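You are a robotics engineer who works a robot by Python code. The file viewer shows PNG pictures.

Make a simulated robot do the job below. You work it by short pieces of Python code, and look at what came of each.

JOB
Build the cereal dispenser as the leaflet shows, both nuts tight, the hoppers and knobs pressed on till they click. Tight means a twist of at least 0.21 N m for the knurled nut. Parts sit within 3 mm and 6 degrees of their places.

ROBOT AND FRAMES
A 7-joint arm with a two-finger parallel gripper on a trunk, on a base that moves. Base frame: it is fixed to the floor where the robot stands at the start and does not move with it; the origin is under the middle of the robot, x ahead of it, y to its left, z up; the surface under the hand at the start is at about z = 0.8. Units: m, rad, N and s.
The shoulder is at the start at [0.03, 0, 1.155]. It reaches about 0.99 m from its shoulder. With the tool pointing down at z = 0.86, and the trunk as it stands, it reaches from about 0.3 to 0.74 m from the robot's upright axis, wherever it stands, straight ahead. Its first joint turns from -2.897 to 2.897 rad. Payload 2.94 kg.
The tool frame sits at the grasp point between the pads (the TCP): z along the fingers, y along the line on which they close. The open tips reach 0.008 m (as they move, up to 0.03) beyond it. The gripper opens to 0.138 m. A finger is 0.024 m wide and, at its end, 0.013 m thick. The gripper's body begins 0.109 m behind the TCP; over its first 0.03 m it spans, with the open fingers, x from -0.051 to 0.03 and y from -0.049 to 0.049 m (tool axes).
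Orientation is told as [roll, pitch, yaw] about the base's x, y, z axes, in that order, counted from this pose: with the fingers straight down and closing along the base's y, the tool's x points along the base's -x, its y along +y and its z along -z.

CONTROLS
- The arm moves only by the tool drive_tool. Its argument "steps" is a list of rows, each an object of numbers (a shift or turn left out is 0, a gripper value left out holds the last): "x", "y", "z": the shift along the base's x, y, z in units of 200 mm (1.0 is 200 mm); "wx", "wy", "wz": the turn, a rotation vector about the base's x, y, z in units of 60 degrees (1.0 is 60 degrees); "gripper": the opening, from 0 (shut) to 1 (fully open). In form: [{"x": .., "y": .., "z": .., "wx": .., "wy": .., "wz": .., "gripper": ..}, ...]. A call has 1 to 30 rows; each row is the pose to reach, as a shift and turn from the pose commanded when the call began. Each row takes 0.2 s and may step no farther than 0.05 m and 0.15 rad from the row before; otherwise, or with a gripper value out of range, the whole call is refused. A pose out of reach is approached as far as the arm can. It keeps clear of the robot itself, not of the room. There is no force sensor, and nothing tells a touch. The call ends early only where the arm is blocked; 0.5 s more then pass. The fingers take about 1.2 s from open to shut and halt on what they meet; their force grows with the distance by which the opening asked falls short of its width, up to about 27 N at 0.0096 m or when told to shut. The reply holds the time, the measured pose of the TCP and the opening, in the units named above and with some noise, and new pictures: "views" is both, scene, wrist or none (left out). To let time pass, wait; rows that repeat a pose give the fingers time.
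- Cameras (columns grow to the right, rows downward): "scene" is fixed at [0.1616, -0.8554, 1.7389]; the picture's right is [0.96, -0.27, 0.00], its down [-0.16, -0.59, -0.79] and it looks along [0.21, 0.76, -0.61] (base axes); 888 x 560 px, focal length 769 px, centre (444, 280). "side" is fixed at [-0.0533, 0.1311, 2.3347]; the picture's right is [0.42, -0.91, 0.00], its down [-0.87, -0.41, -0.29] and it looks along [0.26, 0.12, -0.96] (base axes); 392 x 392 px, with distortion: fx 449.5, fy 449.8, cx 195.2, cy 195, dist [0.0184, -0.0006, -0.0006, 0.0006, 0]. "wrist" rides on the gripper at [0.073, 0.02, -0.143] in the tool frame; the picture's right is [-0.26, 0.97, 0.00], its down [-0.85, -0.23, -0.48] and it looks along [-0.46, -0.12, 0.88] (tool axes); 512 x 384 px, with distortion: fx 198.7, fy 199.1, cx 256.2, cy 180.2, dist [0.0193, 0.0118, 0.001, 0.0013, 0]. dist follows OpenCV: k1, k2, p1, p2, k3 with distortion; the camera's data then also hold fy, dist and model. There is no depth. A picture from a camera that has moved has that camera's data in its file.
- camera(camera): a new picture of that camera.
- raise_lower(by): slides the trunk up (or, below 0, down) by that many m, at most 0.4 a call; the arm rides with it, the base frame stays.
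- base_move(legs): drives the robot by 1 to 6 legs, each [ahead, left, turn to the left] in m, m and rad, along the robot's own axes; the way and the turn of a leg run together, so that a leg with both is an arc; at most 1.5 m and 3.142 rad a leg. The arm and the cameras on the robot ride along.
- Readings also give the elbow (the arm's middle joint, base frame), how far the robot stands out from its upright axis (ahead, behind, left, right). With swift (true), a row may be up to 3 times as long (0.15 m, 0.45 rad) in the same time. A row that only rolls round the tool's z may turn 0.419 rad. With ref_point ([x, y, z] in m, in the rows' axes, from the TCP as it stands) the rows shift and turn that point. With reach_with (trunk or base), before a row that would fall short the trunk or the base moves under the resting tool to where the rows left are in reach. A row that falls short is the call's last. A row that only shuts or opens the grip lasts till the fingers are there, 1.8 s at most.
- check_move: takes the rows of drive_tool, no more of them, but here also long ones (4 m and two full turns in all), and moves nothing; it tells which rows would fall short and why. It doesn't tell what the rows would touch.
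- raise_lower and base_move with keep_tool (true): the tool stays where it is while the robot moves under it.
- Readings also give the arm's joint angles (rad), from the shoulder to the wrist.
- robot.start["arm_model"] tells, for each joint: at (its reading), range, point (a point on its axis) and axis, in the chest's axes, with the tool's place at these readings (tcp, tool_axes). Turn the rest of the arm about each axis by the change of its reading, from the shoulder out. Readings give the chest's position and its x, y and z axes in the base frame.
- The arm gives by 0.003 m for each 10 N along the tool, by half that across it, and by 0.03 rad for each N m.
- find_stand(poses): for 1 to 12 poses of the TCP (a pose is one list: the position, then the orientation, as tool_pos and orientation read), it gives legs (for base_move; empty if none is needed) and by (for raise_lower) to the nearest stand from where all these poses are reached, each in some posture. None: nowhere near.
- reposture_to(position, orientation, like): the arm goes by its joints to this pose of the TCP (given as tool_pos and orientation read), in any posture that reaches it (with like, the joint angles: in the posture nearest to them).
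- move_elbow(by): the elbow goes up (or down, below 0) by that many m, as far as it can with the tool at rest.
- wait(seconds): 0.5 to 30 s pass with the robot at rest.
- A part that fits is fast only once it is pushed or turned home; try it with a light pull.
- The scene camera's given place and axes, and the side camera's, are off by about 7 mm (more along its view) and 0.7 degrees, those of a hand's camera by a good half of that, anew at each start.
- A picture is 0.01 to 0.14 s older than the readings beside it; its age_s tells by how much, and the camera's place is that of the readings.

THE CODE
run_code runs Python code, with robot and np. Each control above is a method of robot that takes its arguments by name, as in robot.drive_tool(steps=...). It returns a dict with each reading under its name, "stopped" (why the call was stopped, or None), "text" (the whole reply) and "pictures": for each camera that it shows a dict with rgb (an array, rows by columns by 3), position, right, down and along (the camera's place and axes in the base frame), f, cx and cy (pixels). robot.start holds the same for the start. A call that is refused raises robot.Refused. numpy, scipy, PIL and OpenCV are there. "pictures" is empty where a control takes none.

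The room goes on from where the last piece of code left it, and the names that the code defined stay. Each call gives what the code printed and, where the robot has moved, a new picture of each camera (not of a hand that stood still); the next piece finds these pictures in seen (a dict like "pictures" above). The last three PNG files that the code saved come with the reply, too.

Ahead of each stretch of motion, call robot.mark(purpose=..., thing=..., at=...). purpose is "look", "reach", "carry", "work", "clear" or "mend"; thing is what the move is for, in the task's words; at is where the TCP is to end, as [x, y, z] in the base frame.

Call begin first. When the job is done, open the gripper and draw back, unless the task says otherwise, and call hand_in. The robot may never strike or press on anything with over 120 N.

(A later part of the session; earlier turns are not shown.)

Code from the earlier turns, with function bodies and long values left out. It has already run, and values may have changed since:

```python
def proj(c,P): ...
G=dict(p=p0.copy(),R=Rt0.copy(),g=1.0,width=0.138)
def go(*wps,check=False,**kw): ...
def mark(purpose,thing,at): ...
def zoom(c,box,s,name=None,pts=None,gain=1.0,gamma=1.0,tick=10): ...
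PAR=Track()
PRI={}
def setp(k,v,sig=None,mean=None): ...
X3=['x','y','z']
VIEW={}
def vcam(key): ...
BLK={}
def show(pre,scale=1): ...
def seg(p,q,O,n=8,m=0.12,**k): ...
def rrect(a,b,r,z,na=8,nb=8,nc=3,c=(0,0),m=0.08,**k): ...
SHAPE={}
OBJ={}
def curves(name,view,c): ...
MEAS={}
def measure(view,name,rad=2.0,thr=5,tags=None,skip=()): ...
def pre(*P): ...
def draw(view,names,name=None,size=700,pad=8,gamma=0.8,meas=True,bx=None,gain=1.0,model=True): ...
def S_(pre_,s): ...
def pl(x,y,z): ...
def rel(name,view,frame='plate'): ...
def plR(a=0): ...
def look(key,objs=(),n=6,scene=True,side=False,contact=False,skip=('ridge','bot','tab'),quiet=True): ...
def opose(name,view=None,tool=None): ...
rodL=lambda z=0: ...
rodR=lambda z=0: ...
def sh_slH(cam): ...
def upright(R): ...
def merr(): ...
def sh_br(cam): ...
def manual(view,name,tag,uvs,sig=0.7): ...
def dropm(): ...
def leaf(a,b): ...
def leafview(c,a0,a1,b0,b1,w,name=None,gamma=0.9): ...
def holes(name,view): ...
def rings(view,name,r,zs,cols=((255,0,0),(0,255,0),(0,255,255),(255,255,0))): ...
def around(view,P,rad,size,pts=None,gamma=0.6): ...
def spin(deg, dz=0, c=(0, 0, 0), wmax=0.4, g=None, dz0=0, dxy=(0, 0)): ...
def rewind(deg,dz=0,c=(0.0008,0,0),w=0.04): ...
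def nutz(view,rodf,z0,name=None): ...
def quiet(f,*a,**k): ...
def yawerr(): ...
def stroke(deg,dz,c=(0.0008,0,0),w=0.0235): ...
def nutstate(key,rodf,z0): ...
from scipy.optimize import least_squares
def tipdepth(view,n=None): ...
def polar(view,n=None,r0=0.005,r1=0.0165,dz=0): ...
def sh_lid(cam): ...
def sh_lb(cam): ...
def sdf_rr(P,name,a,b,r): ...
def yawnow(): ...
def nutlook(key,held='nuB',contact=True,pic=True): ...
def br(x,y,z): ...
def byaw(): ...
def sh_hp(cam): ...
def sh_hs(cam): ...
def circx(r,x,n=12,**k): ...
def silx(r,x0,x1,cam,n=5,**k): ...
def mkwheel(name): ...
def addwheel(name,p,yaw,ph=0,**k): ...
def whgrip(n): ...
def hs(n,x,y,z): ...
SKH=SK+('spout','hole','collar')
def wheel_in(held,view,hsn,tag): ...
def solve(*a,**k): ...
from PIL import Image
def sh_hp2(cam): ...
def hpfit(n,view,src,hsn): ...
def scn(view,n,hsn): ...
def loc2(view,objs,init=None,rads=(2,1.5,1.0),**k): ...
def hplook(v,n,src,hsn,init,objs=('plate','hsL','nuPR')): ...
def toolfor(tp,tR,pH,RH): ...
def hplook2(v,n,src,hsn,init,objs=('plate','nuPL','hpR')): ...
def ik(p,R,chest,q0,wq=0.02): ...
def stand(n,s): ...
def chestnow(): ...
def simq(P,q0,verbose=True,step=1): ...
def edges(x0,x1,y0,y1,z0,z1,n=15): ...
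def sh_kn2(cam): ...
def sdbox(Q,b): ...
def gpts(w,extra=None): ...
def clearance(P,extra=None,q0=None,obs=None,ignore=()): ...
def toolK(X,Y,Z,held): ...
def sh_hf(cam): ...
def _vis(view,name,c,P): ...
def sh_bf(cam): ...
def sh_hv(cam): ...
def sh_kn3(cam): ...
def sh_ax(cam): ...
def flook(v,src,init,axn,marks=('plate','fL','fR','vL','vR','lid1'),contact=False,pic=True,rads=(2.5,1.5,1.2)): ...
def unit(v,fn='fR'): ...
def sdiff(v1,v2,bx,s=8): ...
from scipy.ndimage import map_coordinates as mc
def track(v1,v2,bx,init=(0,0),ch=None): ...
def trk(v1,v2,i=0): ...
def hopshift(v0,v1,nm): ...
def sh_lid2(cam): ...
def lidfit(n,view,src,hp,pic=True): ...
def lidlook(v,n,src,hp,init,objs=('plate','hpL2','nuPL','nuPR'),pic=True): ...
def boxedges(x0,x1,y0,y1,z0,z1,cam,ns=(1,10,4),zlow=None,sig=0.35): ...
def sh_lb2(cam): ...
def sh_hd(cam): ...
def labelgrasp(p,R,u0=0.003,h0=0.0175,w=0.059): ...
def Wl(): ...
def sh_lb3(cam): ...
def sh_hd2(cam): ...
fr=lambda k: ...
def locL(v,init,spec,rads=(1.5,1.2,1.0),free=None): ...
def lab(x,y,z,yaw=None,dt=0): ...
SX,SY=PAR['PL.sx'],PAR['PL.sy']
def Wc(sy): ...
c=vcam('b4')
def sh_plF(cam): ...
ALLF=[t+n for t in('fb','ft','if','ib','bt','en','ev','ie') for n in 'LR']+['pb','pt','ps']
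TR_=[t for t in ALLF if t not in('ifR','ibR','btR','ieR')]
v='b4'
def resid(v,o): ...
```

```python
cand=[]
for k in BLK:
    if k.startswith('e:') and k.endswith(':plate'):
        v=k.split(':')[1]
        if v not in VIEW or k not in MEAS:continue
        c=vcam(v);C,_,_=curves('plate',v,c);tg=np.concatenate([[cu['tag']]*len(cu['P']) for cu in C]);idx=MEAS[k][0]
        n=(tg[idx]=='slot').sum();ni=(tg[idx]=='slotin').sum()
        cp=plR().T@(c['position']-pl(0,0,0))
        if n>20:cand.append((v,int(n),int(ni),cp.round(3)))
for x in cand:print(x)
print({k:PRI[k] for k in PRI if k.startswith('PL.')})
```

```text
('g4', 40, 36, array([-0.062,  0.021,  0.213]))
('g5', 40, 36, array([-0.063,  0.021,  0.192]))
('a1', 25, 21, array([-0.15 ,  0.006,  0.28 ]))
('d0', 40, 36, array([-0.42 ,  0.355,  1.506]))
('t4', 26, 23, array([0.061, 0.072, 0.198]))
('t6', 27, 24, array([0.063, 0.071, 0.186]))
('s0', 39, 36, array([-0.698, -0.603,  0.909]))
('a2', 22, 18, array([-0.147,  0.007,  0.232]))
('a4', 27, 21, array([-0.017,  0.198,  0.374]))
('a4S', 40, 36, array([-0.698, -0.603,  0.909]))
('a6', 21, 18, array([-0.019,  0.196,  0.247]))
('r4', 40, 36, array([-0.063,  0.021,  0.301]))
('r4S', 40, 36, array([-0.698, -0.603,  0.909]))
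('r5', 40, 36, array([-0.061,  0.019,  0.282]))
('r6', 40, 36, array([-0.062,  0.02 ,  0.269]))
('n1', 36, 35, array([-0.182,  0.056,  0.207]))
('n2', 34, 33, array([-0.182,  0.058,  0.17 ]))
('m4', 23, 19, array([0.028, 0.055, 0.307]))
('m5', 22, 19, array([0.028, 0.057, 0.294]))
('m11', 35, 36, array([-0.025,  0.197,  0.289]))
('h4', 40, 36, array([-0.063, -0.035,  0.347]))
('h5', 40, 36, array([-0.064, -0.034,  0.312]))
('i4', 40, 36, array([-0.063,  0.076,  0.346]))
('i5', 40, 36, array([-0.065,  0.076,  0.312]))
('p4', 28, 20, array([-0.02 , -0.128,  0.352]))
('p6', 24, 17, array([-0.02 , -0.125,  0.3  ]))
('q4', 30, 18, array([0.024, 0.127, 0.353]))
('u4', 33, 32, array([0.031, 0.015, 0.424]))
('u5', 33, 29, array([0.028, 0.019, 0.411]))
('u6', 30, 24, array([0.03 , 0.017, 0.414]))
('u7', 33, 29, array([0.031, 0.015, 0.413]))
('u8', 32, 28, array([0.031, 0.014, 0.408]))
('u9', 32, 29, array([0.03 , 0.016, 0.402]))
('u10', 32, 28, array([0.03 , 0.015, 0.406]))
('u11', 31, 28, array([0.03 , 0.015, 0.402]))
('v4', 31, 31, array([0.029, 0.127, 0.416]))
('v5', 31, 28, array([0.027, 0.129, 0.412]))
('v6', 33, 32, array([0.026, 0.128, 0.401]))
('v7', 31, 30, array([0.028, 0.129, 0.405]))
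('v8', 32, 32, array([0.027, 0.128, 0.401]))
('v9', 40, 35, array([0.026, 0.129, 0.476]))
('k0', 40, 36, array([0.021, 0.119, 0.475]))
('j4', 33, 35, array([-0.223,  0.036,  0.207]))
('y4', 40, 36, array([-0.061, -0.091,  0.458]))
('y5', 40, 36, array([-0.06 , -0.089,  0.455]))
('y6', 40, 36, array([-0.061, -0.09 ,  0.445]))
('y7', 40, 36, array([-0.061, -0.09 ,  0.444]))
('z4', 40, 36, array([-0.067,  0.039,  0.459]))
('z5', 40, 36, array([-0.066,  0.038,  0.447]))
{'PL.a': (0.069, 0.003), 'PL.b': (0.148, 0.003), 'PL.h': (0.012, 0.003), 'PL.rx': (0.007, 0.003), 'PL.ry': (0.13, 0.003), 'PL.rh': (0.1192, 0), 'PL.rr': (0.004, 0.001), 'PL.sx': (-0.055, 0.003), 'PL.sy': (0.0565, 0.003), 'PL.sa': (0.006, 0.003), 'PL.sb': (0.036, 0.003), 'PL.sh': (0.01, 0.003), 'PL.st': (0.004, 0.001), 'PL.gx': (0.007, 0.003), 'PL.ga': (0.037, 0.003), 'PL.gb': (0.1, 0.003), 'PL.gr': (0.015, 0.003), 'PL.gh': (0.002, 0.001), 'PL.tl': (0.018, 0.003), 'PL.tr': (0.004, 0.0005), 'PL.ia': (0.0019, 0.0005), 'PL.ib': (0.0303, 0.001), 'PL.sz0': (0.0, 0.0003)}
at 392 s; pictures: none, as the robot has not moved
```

```python
OLD={k:PAR[k] for k in PAR}
def sh_plT(cam):
    a,b,h,sx,sy,sa,sb,sh,ia,ib=S_('PL','a b h sx sy sa sb sh ia ib');L=[]
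    for s in(1,-1):
        L+=[rrect(sa,sb,0,h+sh,3,12,0,(sx,s*sy),m=0.2,pol=1,tag='so'),rrect(ia,ib,0,h+sh,1,12,0,(sx,s*sy),m=0.2,pol=-1,tag='si',sig=0.35)]
    return L
SHAPE['plT']=sh_plT;OBJ['plT']=dict(OBJ['plF']);OBJ['plT']['shape']='plT'
TV=['g4','g5','r6'];FV=['n2','b4']
frp=lambda k:k in('PL.sx','PL.sy','PL.sa','PL.sb','PL.sh','PL.ia','PL.ib','PL.h') or k.startswith(tuple(v+'.' for v in TV+FV))
for rad in(1.2,1.0):
    for v in TV:measure(v,'plT',rad);measure(v,'plate',rad,tags=('top','topn'))
    measure('b4','plF',rad,tags=TR_,thr=3)
    measure('n2','plF',rad,tags=ALLF,thr=3)
    solve(frp,['e:%s:plT'%v for v in TV]+['e:%s:plate'%v for v in TV]+['e:%s:plF'%v for v in FV],it=4,hub=1.5)
show('PL.');show('b4.')
for v in TV:resid(v,'plT')
for v in FV:resid(v,'plF')
ims=[]
for v in('g5','n2'):
    for s in(1,-1):
        u,w=proj(vcam(v),pl(SX,s*SY,0.009));ims.append(draw(v,['plT' if v=='g5' else 'plF'],None,750,bx=(u-50,w-35,u+50,w+35),gamma=0.8))
W=Image.new('RGB',(1500,1050))
for i,im in enumerate(ims):W.paste(im,((i%2)*750,(i//2)*525))
W.save('a.png')
```

```text
PL. a=0.0697(0.0000) b=0.1473(0.0001) h=0.0129(0.0001) rx=0.0080(0.0001) ry=0.1279(0.0001) rh=0.1192(0.0030) rr=0.0039(0.0000) sx=-0.0557(0.0000) sy=0.0562(0.0000) sa=0.0059(0.0000) sb=0.0337(0.0000) sh=0.0086(0.0001) st=0.0039(0.0000) gx=0.0070(0.0030) ga=0.0370(0.0030) gb=0.1000(0.0030) gr=0.0150(0.0030) gh=0.0020(0.0010) tl=0.0180(0.0000) tr=0.0034(0.0001) ia=0.0019(0.0000) ib=0.0307(0.0001) sz0=0.0000(0.0000)
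b4. x=-0.0015(0.0001) y=-0.0015(0.0001) z=-0.0014(0.0002) a=-0.0001(0.0009) b=0.0006(0.0013) c=0.0013(0.0007)
g4 plT so:60,0.00±0.11 si:52,0.02±0.11
g5 plT so:60,-0.01±0.08 si:52,0.02±0.11
r6 plT so:60,-0.02±0.10 si:52,0.03±0.09
n2 plF pb:26,0.02±0.23 pt:24,0.10±0.25 ps:11,0.12±0.41 fbL:11,0.13±0.19 ftL:13,-0.01±0.25 ifL:12,0.13±0.25 ibL:12,-0.05±0.18 btL:11,0.00±0.14 enL:5,-0.06±0.46 evL:3,0.12±0.09 ieL:1,-0.20±0.00 fbR:14,0.16±0.17 ftR:14,0.16±0.16 ifR:14,0.07±0.14 ibR:14,-0.03±0.18 btR:14,-0.03±0.15 enR:6,-0.14±0.42 evR:5,0.03±0.15 ieR:2,-0.01±0.14
b4 plF pb:30,0.03±0.08 pt:30,0.31±0.21 ps:16,0.02±0.06 fbL:14,0.18±0.14 ftL:14,0.02±0.07 ifL:14,0.02±0.07 ibL:14,-0.04±0.08 btL:14,-0.08±0.10 enL:6,-0.04±0.16 evL:5,0.38±0.33 ieL:2,-0.08±0.07 fbR:14,0.18±0.10 ftR:12,0.46±0.21 enR:6,-0.08±0.07 evR:6,-0.02±0.03
at 392 s; pictures: a.png
```

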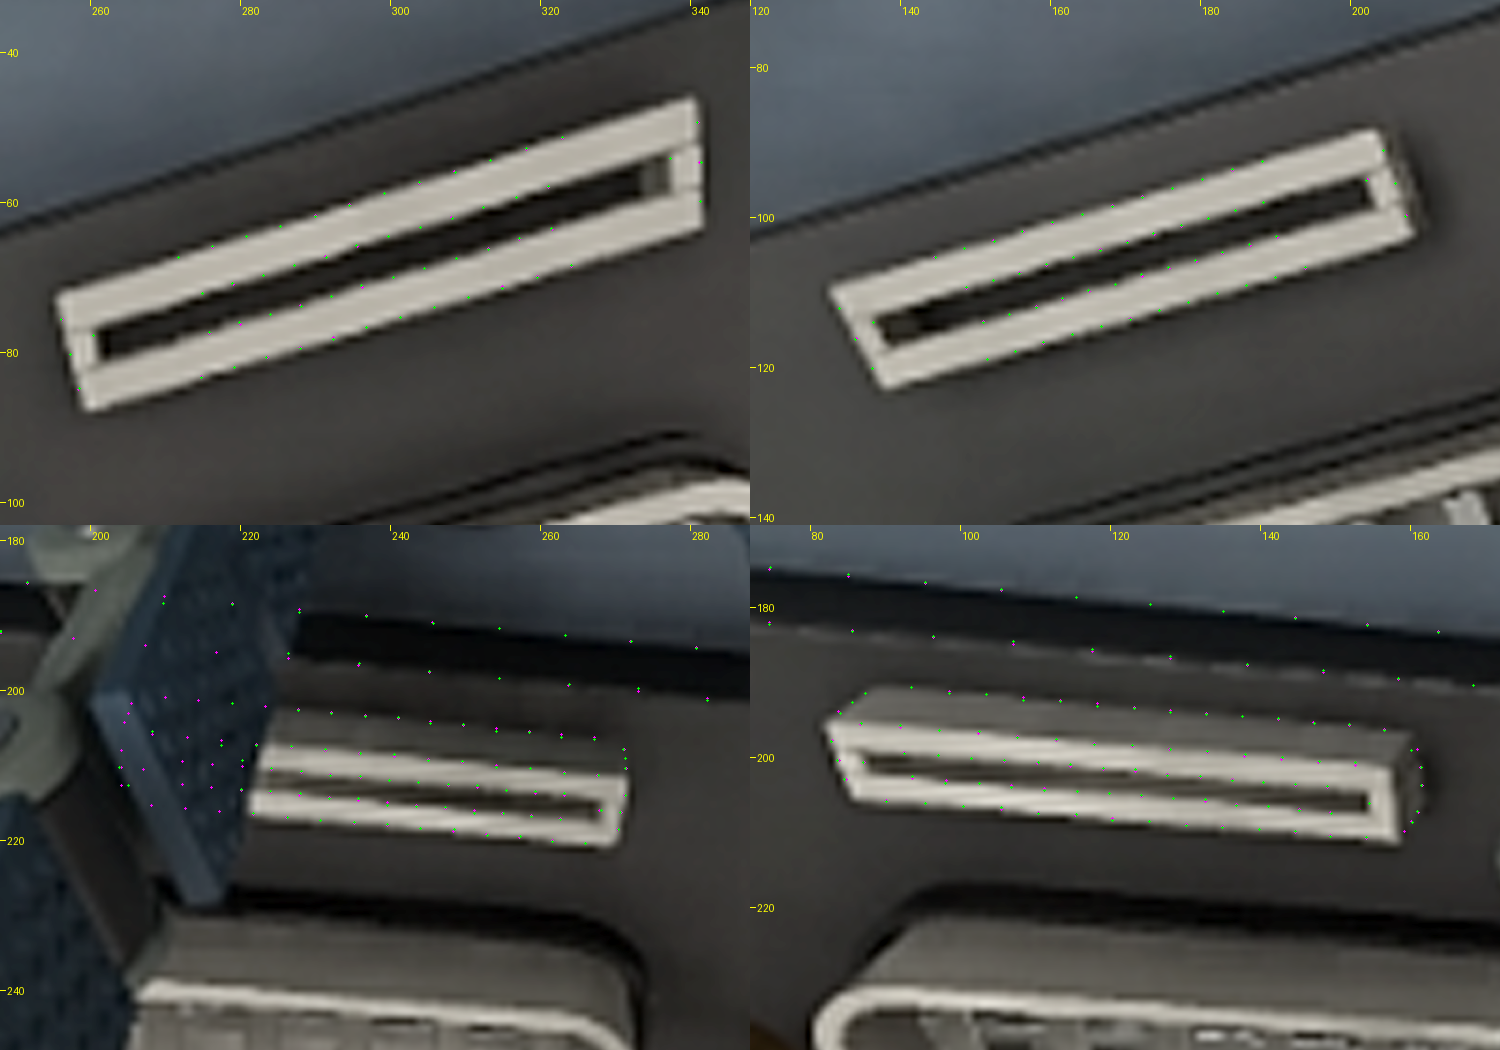

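```python
SX,SY,SH_=PAR['PL.sx'],PAR['PL.sy'],PAR['PL.sh']
v='b4'
print(rel('hG',v))
def prof(v,A,B,half=7,n=60,m=(0.15,0.85)):
    c=vcam(v);t=np.linspace(m[0],m[1],n)[:,None];P=A+t*(B-A);uv=proj(c,P);d=uv[-1]-uv[0];d/=np.linalg.norm(d);nn=np.array([-d[1],d[0]])
    if ((proj(c,P[0]+[0,0,1e-3])-uv[0])@nn)<0:nn=-nn
    ss=np.arange(-half,half+.01,0.25);pts=uv[:,None]+ss[None,:,None]*nn
    pr=np.stack([mc(c['rgb'][...,k].astype(float),[pts[...,1],pts[...,0]],order=3).mean(0) for k in range(3)],-1)
    return ss,pr,(lambda Q:float((proj(c,Q)-uv[n//2])@nn))
p,R=opose('hG',v);t=PAR['B2.t']
ss,pr,loc_=prof(v,p+R@[-t,-0.03,0],p+R@[-t,0.03,0])
for s_,x in zip(ss[::2],pr[::2]):print(s_,x.round(0),round(x[1]-(x[0]+x[2])/2,1))
for nm,(x,z) in dict(fb=(-PAR['PL.sa'],0),ft=(-PAR['PL.sa'],SH_),if_=(-PAR['PL.ia'],SH_),ib=(PAR['PL.ia'],SH_),bt=(PAR['PL.sa'],SH_)).items():print(nm,round(loc_(pl(SX+x,-SY,z)),2))
draw(v,['hG'],'a.png',1300,bx=(210,120,295,185),gamma=0.6)
```

```text
(array([-0.0575, -0.0558,  0.0132]), array([ 0.0178,  0.2259, -0.1105]))
-7.0 [48. 48. 43.] 2.3
-6.5 [49. 48. 43.] 2.4
-6.0 [55. 54. 49.] 2.4
-5.5 [65. 64. 58.] 2.4
-5.0 [72. 70. 64.] 2.4
-4.5 [72. 70. 63.] 2.4
-4.0 [71. 69. 62.] 2.4
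-3.5 [71. 69. 62.] 2.2
-3.0 [64. 62. 56.] 2.0
-2.5 [46. 45. 39.] 1.9
-2.0 [27. 26. 21.] 2.1
-1.5 [19. 19. 14.] 2.8
-1.0 [19. 22. 16.] 4.0
-0.5 [20. 25. 19.] 5.5
0.0 [17. 25. 18.] 7.2
0.5 [13. 23. 16.] 9.0
1.0 [11. 23. 15.] 10.4
1.5 [11. 24. 16.] 11.3
2.0 [11. 25. 16.] 11.8
2.5 [11. 26. 16.] 12.1
3.0 [11. 26. 17.] 12.3
3.5 [11. 27. 17.] 12.4
4.0 [11. 27. 17.] 12.6
4.5 [12. 27. 18.] 12.8
5.0 [12. 28. 18.] 12.8
5.5 [12. 28. 18.] 12.9
6.0 [13. 29. 19.] 13.0
6.5 [13. 29. 19.] 13.2
7.0 [13. 29. 19.] 13.4
fb -11.2
ft -5.39
if_ -2.46
ib 0.34
bt 3.1
at 392 s; pictures: a.png
```

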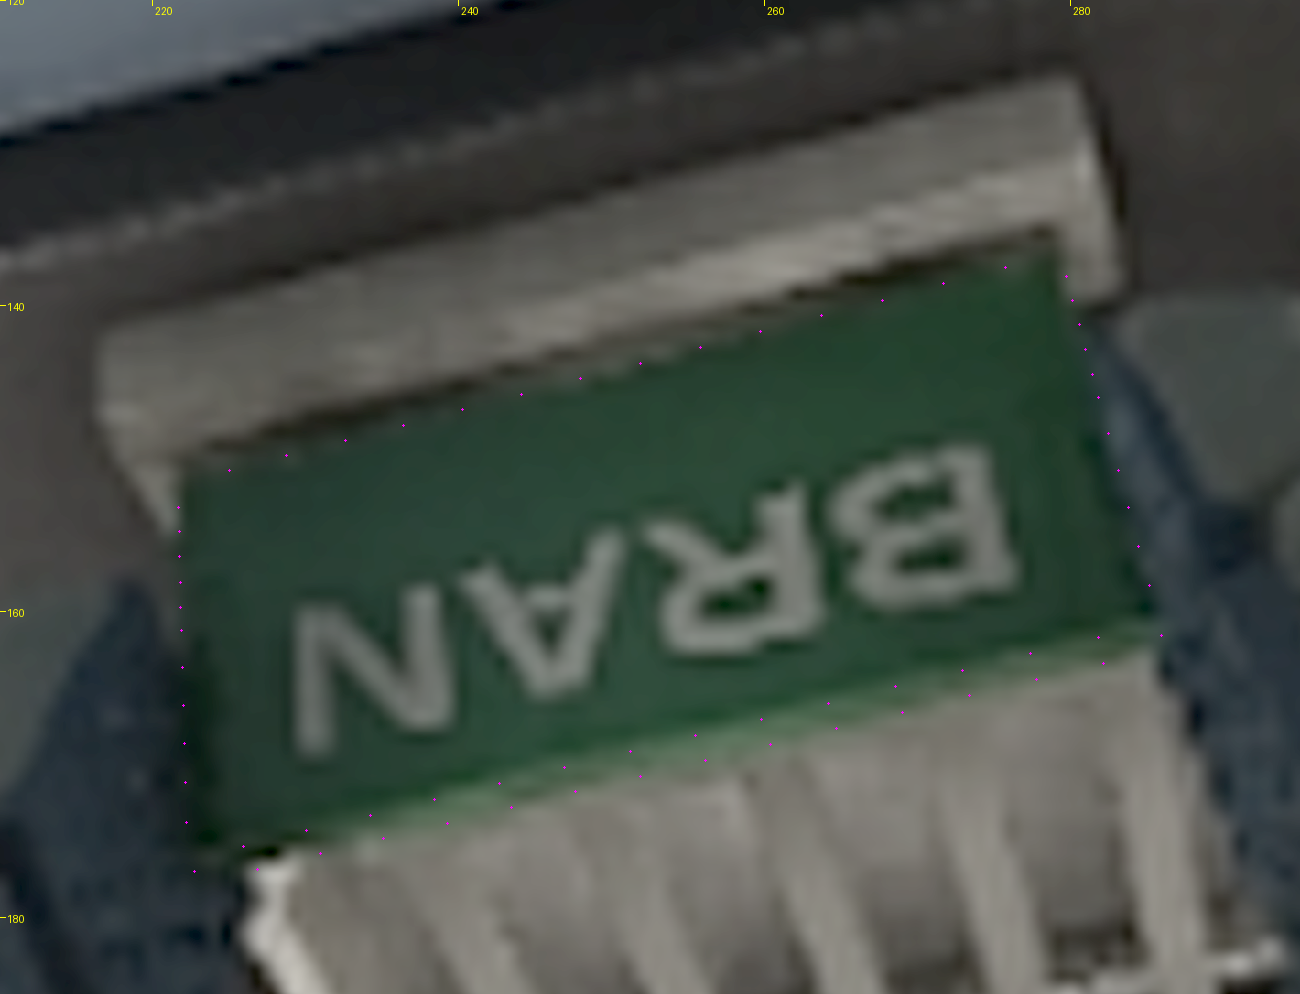

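```python
from scipy.ndimage import gaussian_filter
def sceneoff(v,tags):
    measure(v,'plF',1.5,tags=tags,thr=3);idx,UV,NN,SG=MEAS['e:%s:plF'%v];r=BLK.pop('e:%s:plF'%v)()*SG
    s=least_squares(lambda d:(r+NN@d)/SG,[0,0],loss='soft_l1');return s.x,len(r),float(np.median(np.abs(r+NN@s.x)))
def textoff(vw,vs,o,yr=(-0.002,0.028),zr=(0.006,0.027),vt=None,ot=None):
    t=PAR['B2.t'];yy,zz=np.meshgrid(np.arange(-0.032,0.032,0.0004),np.arange(0.0,0.031,0.0004));Q=np.stack([0*yy-t,yy,zz],-1).reshape(-1,3)
    vt=vt or vw;p,R=opose(ot or o,vt);c=vcam(vt);uv=proj(c,Q@R.T+p);T=mc(c['rgb'].astype(float)@[.3,.59,.11],[uv[:,1],uv[:,0]],order=3).reshape(yy.shape)
    p,R=opose(o,vs);c=vcam(vs);P=Q@R.T+p;uv=proj(c,P).reshape(yy.shape+(2,));g=c['rgb'].astype(float)@[.3,.59,.11]
    m=(yy>yr[0])&(yy<yr[1])&(zz>zr[0])&(zz<zr[1]);Ts=gaussian_filter(T,(3,2.4))[m];U=uv[m]
    def f(d):return mc(g,[U[:,1]+d[1],U[:,0]+d[0]],order=3)-d[2]*Ts-d[3]
    s=least_squares(f,[0,0,1,0],loss='soft_l1',f_scale=5)
    S=mc(g,[uv[...,1]+s.x[1],uv[...,0]+s.x[0]],order=3)
    im=np.vstack([T[::-1,::-1]*s.x[2]+s.x[3],(S*(0.6+0.4*m))[::-1,::-1]]);Image.fromarray(np.clip(im*2,0,255).astype(np.uint8)).resize((960,936),Image.BICUBIC).save('t.png')
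    return s.x[:2]
VIEW['b4S']['skip']=('bot',)
so=sceneoff('b4S',('fbR','ftR','ifR','enR','evR','pb','ps'));print(so)
to=textoff('b4','b4S','hG',yr=(0.004,0.026),zr=(0.006,0.025));print(to,to-so[0])
c=vcam('b4S');P0_=pl(SX,-SY,0.02);Jm=np.array([(proj(c,P0_+plR()[:,i]*1e-3)-proj(c,P0_)) for i in range(3)]).T;print(Jm)
print(np.linalg.solve(Jm[:,[0,2]],to-so[0]))
draw('b4S',['plF','hG'],'a.png',1000,bx=(465,385,525,440),gamma=0.6)
```

```text
(array([-0.0089, -0.383 ]), 88, 0.1618870541023948)
[-0.2422 -0.3596] [-0.2334  0.0234]
[[ 0.4345 -0.468   0.0262]
 [-0.3269 -0.338  -0.4445]]
[-0.5586  0.3582]
at 392 s; pictures: t.png, a.png
```

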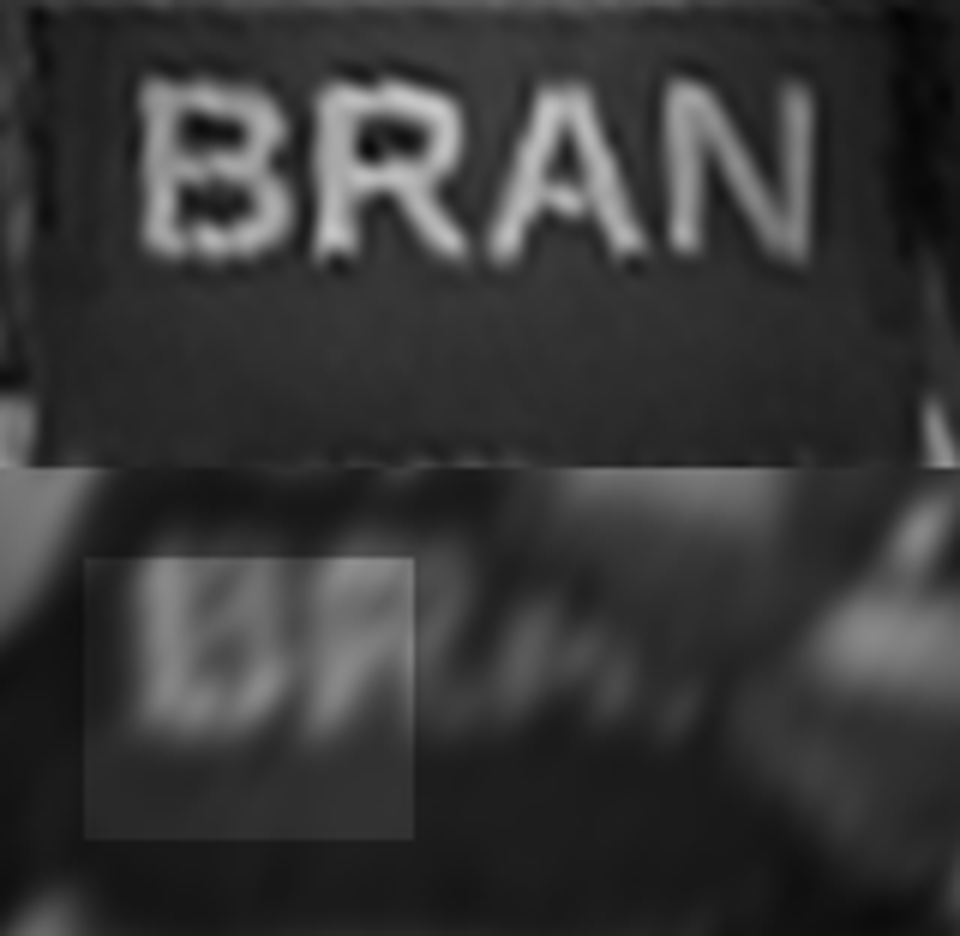

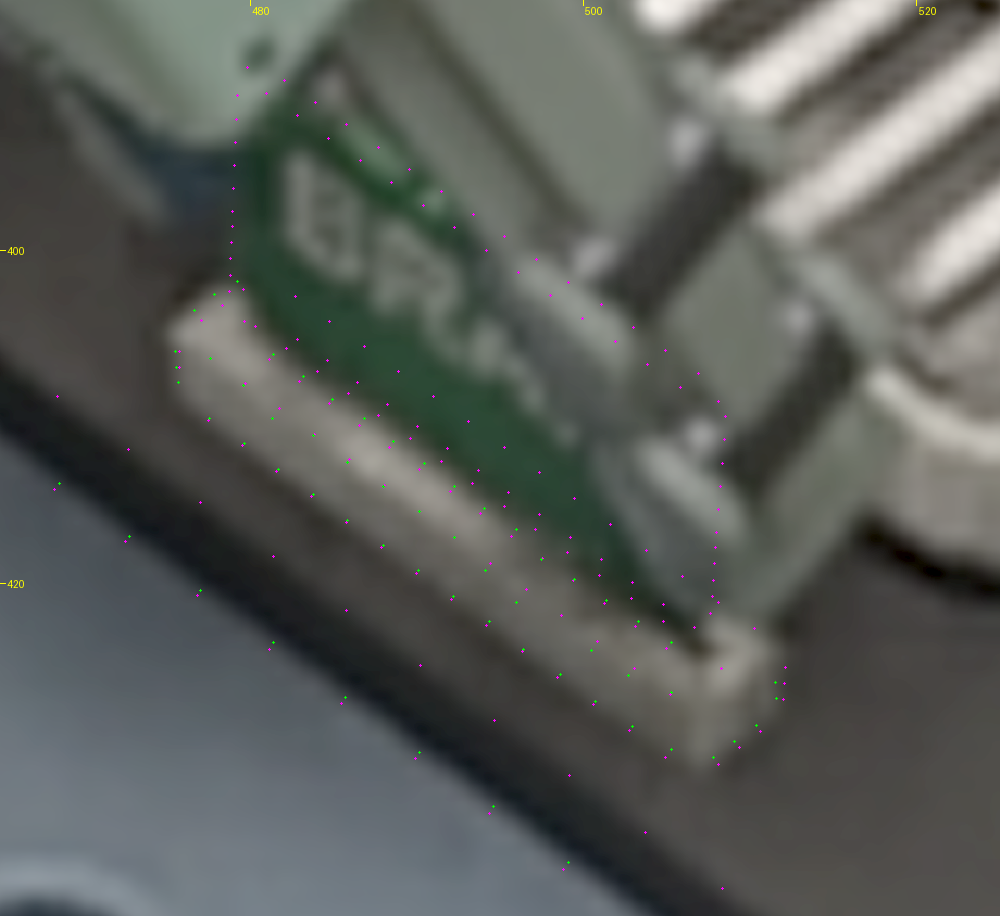

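```python
def nudge(dx,dy,dz,v=0.02,**k):
    go(dict(p=G['p']+plR()@np.array([dx,dy,dz])*1e-3,**k),v=v)
def locF(v,init,tags,contact=False):
    look(v,[],skip=('bot',),contact=contact)
    for a in 'xyzabc':dict.__setitem__(PAR,v+'.'+a,PAR[init+'.'+a])
    for a in X3:PRI[v+'.'+a]=(0,0.003)
    for rad in(2.5,1.5):
        measure(v,'plF',rad,tags=('pb','ps','fbL','fbR'));solve(pre(v+'.'),['e:%s:plF'%v],it=4,hub=3)
    for rad in(1.2,1.0):
        measure(v,'plF',rad,tags=tags,thr=3);solve(pre(v+'.'),['e:%s:plF'%v],it=4,hub=1.5)
    show(v+'.');resid(v,'plF')
nudge(2.1,-0.4,-3.6)
TRF=[t for t in TR_ if t not in('ftR',)]
locF('L5','b4',TRF)
print(rel('hG','L5'),SX,SY,SH_)
VIEW['L5S']['skip']=('bot',)
so=sceneoff('L5S',('fbR','ftR','ifR','enR','evR','pb','ps'));to=textoff('L5','L5S','hG',yr=(0.004,0.026),zr=(0.006,0.025));print(so,to,np.linalg.solve(Jm[:,[0,2]],to-so[0]))
draw('L5',['hG'],'a.png',1300,bx=(210,120,295,185),gamma=0.6)
```

```text
t 392.6 stop None | p [ 0.4593 -0.0584  0.8758] ypr [28.32 26.33 -0.69] | err mm [ 0.   0.4 -1.6] deg [-0.36  0.21 -0.08] | w 0.0601 | q [1.321, 0.995, 0.983, 1.972, -0.965, 0.424, -0.332] chest z 1.1533
L5 mean err [-0.6 -0.1 -0.9] [-0.28  0.12  0.03]
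L5. x=-0.0018(0.0001) y=-0.0017(0.0001) z=-0.0008(0.0001) a=0.0012(0.0009) b=0.0011(0.0013) c=0.0001(0.0007)
L5 plF pb:30,-0.04±0.08 pt:30,0.33±0.14 ps:16,0.02±0.05 fbL:14,0.16±0.10 ftL:14,-0.01±0.07 ifL:14,-0.00±0.09 ibL:14,-0.04±0.04 btL:14,-0.06±0.08 enL:6,0.10±0.11 evL:4,0.35±0.24 ieL:2,-0.05±0.17 fbR:14,0.15±0.09 enR:6,-0.22±0.19 evR:6,0.03±0.14
(array([-0.0557, -0.0558,  0.0104]), array([ 0.036 ,  0.2662, -0.0965])) -0.05572875192692658 0.056196528651774026 0.008574709164320552
(array([-0.1344, -0.4694]), 88, 0.16922198478572145) [-0.1316 -0.2493] [ 0.038  -0.5233]
at 393 s; pictures: scene, wrist, side, t.png, a.png
```

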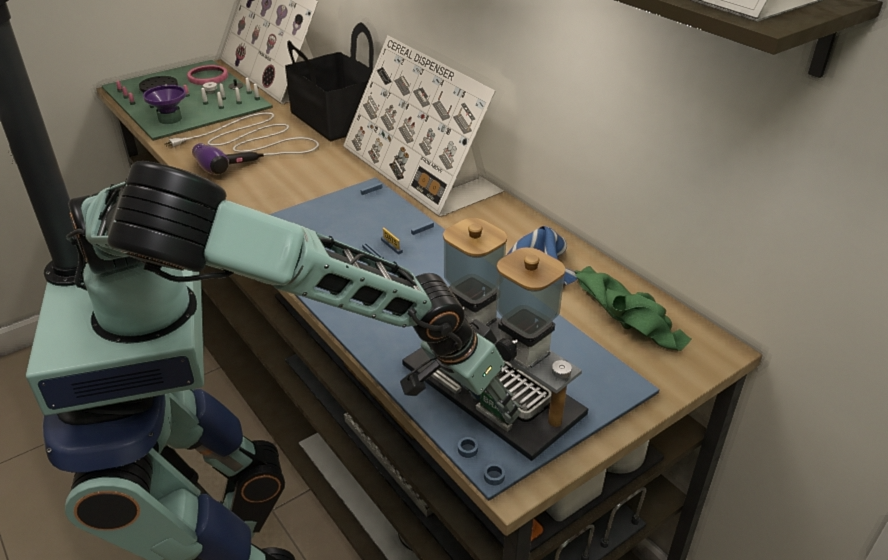

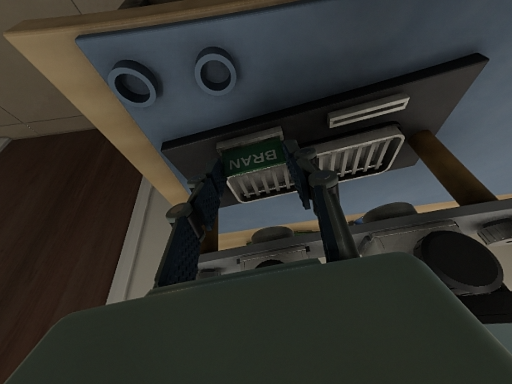

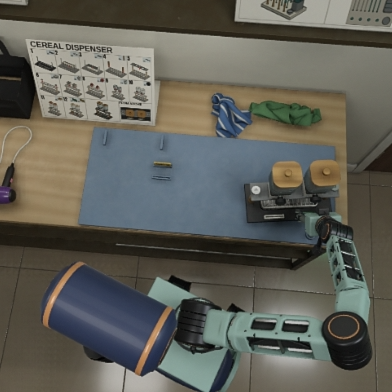

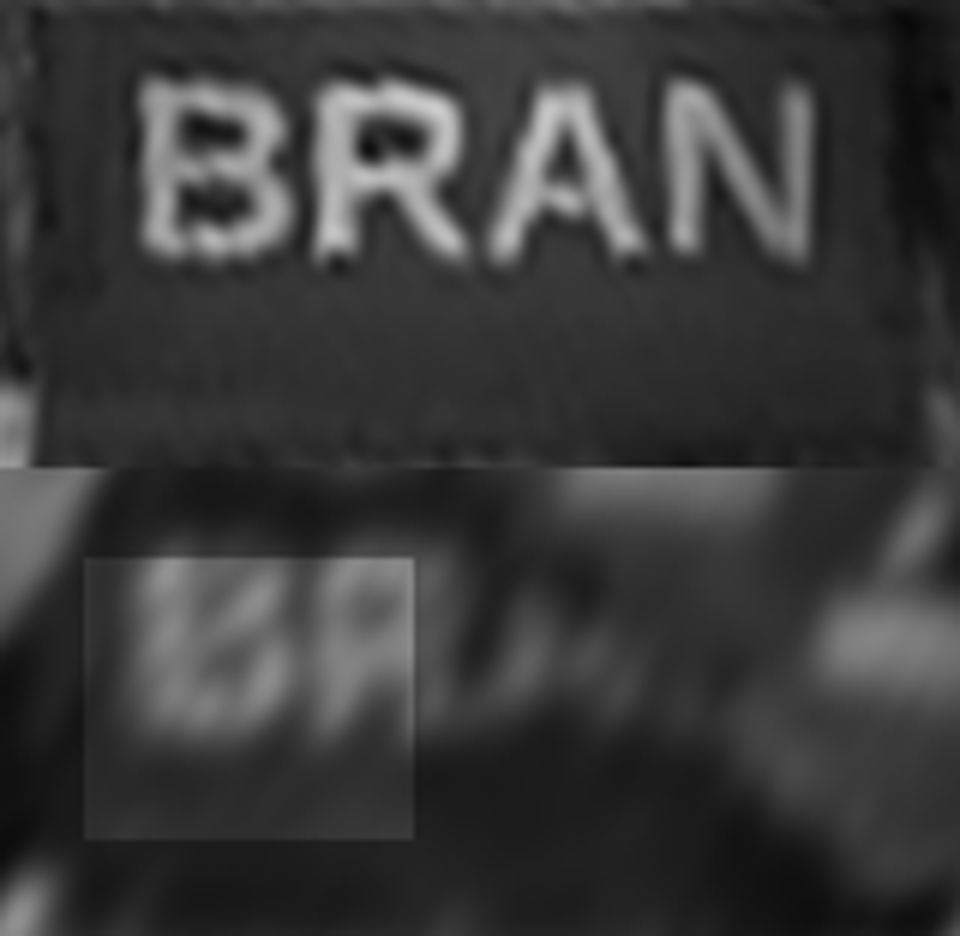

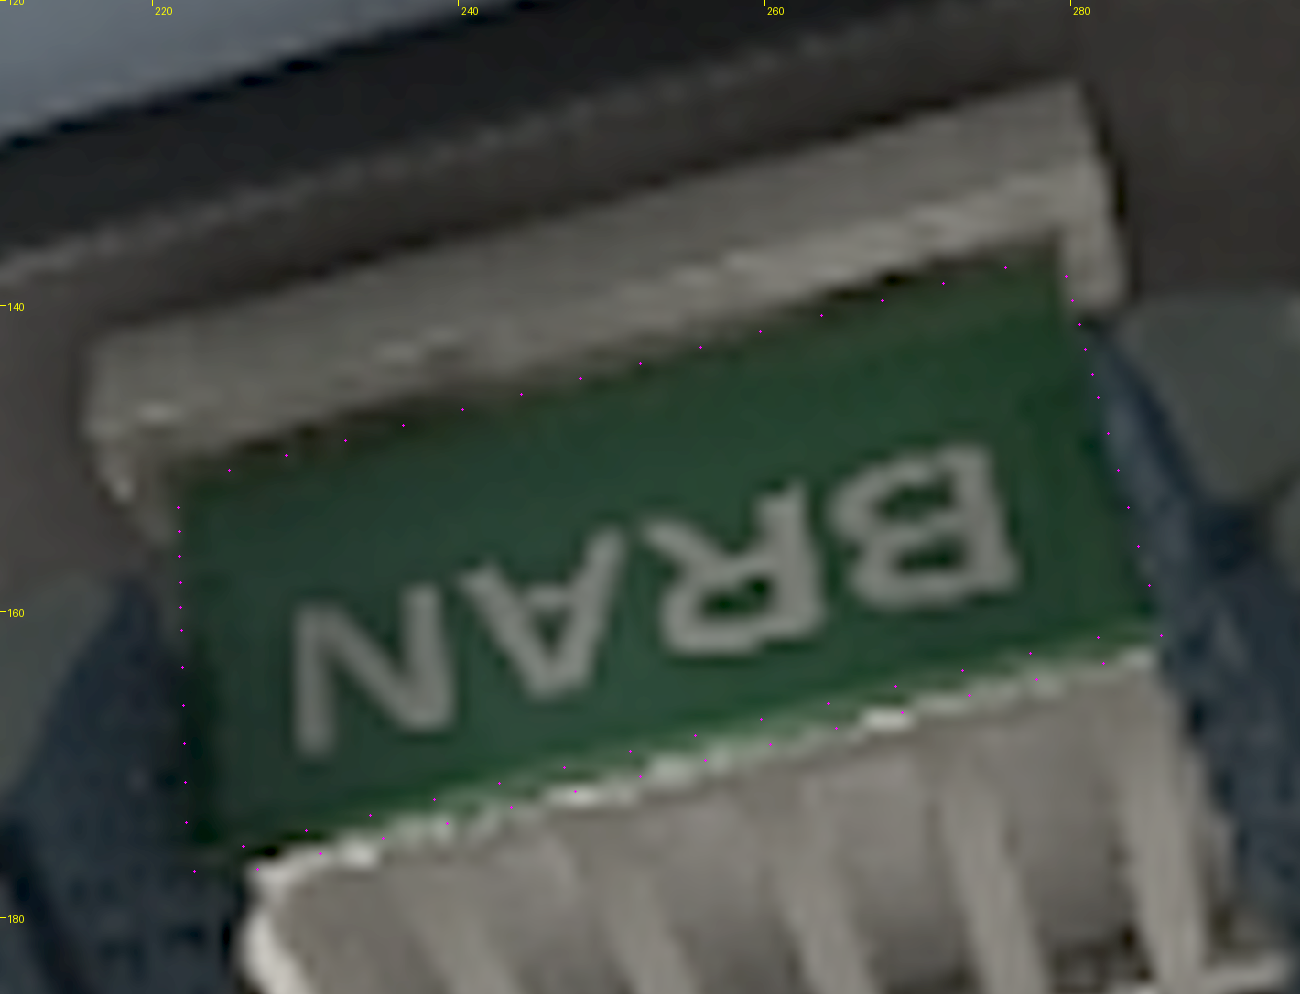

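```python
nudge(0.1,-0.4,-5.0,v=0.012)
print(merr())
locF('L6','L5',TRF,contact=True)
print(rel('hG','L6'),SX,SY,SH_)
draw('L6',['hG'],'a.png',1300,bx=(210,120,295,185),gamma=0.6)
```

```text
t 393.5 stop None | p [ 0.4592 -0.059   0.8756] ypr [28.3  26.72 -0.43] | err mm [-0.4  0.1  3.2] deg [ 0.03 -0.02  0.02] | w 0.0601 | q [1.337, 1.021, 1.005, 1.965, -0.993, 0.443, -0.319] chest z 1.1538
[-0.5461 -0.313   3.8044]
L6 mean err [-0.5 -0.3  3.8] [ 0.09 -0.05  0.08]
L6. x=-0.0010(0.0001) y=-0.0013(0.0001) z=-0.0005(0.0001) a=0.0004(0.0009) b=0.0005(0.0013) c=0.0004(0.0007)
L6 plF pb:30,-0.02±0.09 pt:30,0.29±0.18 ps:16,0.05±0.06 fbL:14,0.16±0.10 ftL:14,0.02±0.09 ifL:14,-0.01±0.08 ibL:14,-0.00±0.10 btL:14,-0.06±0.11 enL:6,-0.01±0.15 evL:5,0.37±0.52 ieL:2,-0.10±0.10 fbR:14,0.16±0.10 enR:6,-0.11±0.19 evR:6,-0.07±0.14
(array([-0.0549, -0.0561,  0.01  ]), array([ 0.1077, -0.0737,  0.0901])) -0.05572875192692658 0.056196528651774026 0.008574709164320552
at 394 s; pictures: scene, wrist, side, a.png
```

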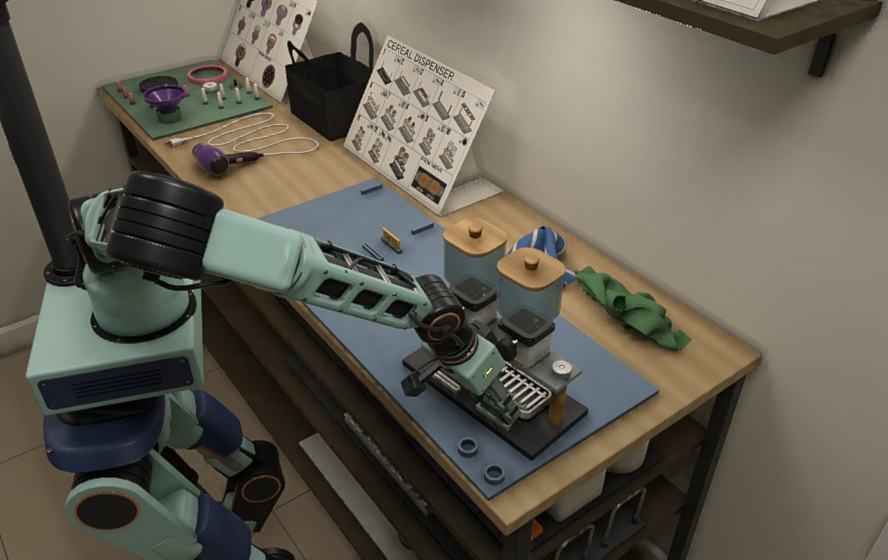

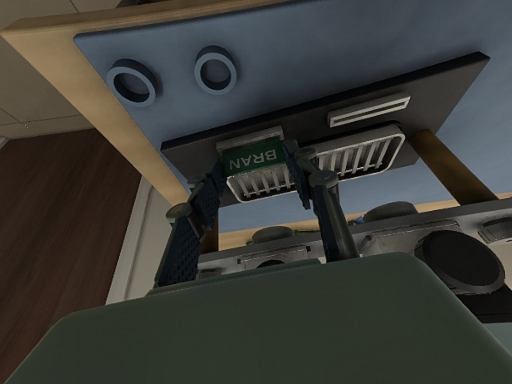

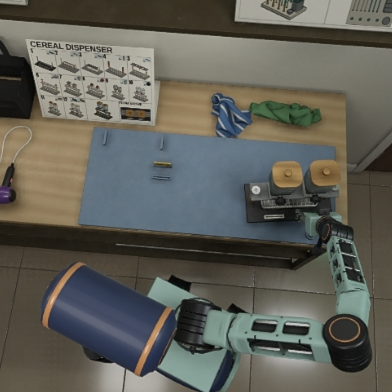

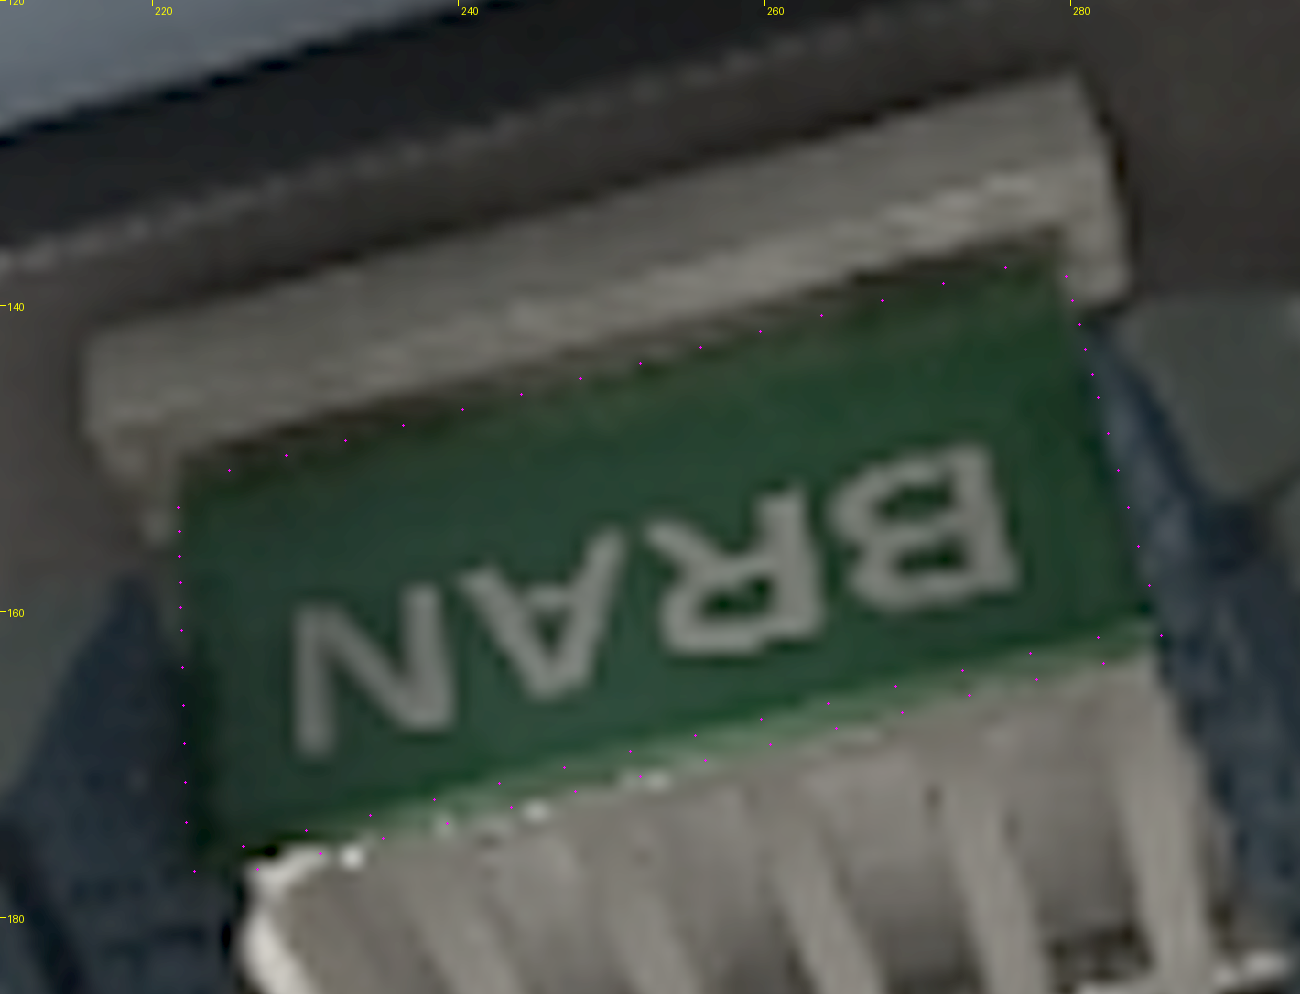

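```python
def gapX(v,o,sy,chroma,m=(0.15,0.85),pr_=False):
    p,R=opose(o,v);t=PAR['B2.t']
    ss,pr,loc_=prof(v,p+R@[-t,-0.03,0],p+R@[-t,0.03,0],m=m)
    ch=pr@np.array(chroma);lo=np.median(ch[ss<-3]);hi=np.median(ch[(ss>2)&(ss<4)]);i=np.where(ch>(lo+hi)/2)[0][0];e=np.interp((lo+hi)/2,ch[i-1:i+1],ss[i-1:i+1])
    g=np.gradient(pr.mean(1),ss);j=np.argmin(np.where((ss>-5)&(ss<1),g,0));f=ss[j]+0.25*0.5*(g[j-1]-g[j+1])/(g[j-1]-2*g[j]+g[j+1])
    if pr_:
        for s_,x,c_ in zip(ss[::2],pr[::2],ch[::2]):print(s_,x.round(0),round(c_,1))
    return round(e,2),round(f,2)
GC=(-.5,1,-.5)
for v in('b4','L5','L6'):
    p,R=opose('hG',v);t=PAR['B2.t'];ss,pr,loc_=prof(v,p+R@[-t,-0.03,0],p+R@[-t,0.03,0])
    print(v,gapX(v,'hG',-1,GC),gapX(v,'hG',-1,GC,(0.08,0.3)),gapX(v,'hG',-1,GC,(0.7,0.92)),'model if',round(loc_(pl(SX-PAR['PL.ia'],-SY,SH_)),2),'ib',round(loc_(pl(SX+PAR['PL.ia'],-SY,SH_)),2))
gapX('L6','hG',-1,GC,pr_=True)
VIEW['L6S']['skip']=('bot',)
so=sceneoff('L6S',('fbR','ftR','ifR','enR','evR','pb','ps'));to=textoff('L6','L6S','hG',yr=(0.004,0.026),zr=(0.006,0.025));print(so,to,np.linalg.solve(Jm[:,[0,2]],to-so[0]))
print(track('L5S','L6S',(481,393,492,407)),track('L5S','L6S',(540,410,590,455)))
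W=Image.new('RGB',(1500,750))
for i,v in enumerate(('L5S','L6S')):W.paste(zoom(vcam(v),(470,385,525,440),750/55,None,gamma=0.6),(i*750,0))
W.save('a.png')
```

```text
b4 (np.float64(0.02), np.float64(-2.47)) (np.float64(0.02), np.float64(-2.49)) (np.float64(-0.0), np.float64(-2.49)) model if -2.46 ib 0.34
L5 (np.float64(0.4), np.float64(-1.85)) (np.float64(0.49), np.float64(-1.91)) (np.float64(0.35), np.float64(-1.82)) model if -1.77 ib 1.06
L6 (np.float64(0.38), np.float64(-2.24)) (np.float64(0.42), np.float64(-2.2)) (np.float64(0.43), np.float64(-2.26)) model if -2.13 ib 0.7
-7.0 [47. 46. 42.] 2.0
-6.5 [47. 46. 41.] 2.2
-6.0 [50. 49. 44.] 2.3
-5.5 [57. 57. 51.] 2.4
-5.0 [64. 63. 57.] 2.5
-4.5 [65. 64. 57.] 2.7
-4.0 [63. 62. 55.] 2.7
-3.5 [64. 62. 56.] 2.6
-3.0 [63. 61. 55.] 2.4
-2.5 [52. 51. 45.] 2.3
-2.0 [36. 35. 30.] 2.2
-1.5 [25. 25. 20.] 2.5
-1.0 [22. 23. 18.] 3.2
-0.5 [21. 24. 18.] 4.3
0.0 [17. 22. 15.] 5.7
0.5 [13. 20. 11.] 7.2
1.0 [12. 21. 12.] 8.5
1.5 [14. 23. 14.] 9.5
2.0 [15. 25. 15.] 10.2
2.5 [14. 26. 15.] 10.7
3.0 [13. 26. 15.] 11.2
3.5 [12. 25. 15.] 11.5
4.0 [11. 24. 14.] 11.7
4.5 [10. 24. 15.] 11.8
5.0 [10. 25. 15.] 12.0
5.5 [10. 25. 16.] 12.3
6.0 [11. 26. 16.] 12.5
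6.5 [11. 26. 16.] 12.6
7.0 [11. 26. 17.] 12.6
(array([-0.1035, -0.4284]), 88, 0.16083648077063564) [-0.2146 -0.3607] [-0.258   0.0376]
[0.48 0.1 ] [0.01 0.03]
at 394 s; pictures: t.png, a.png
```

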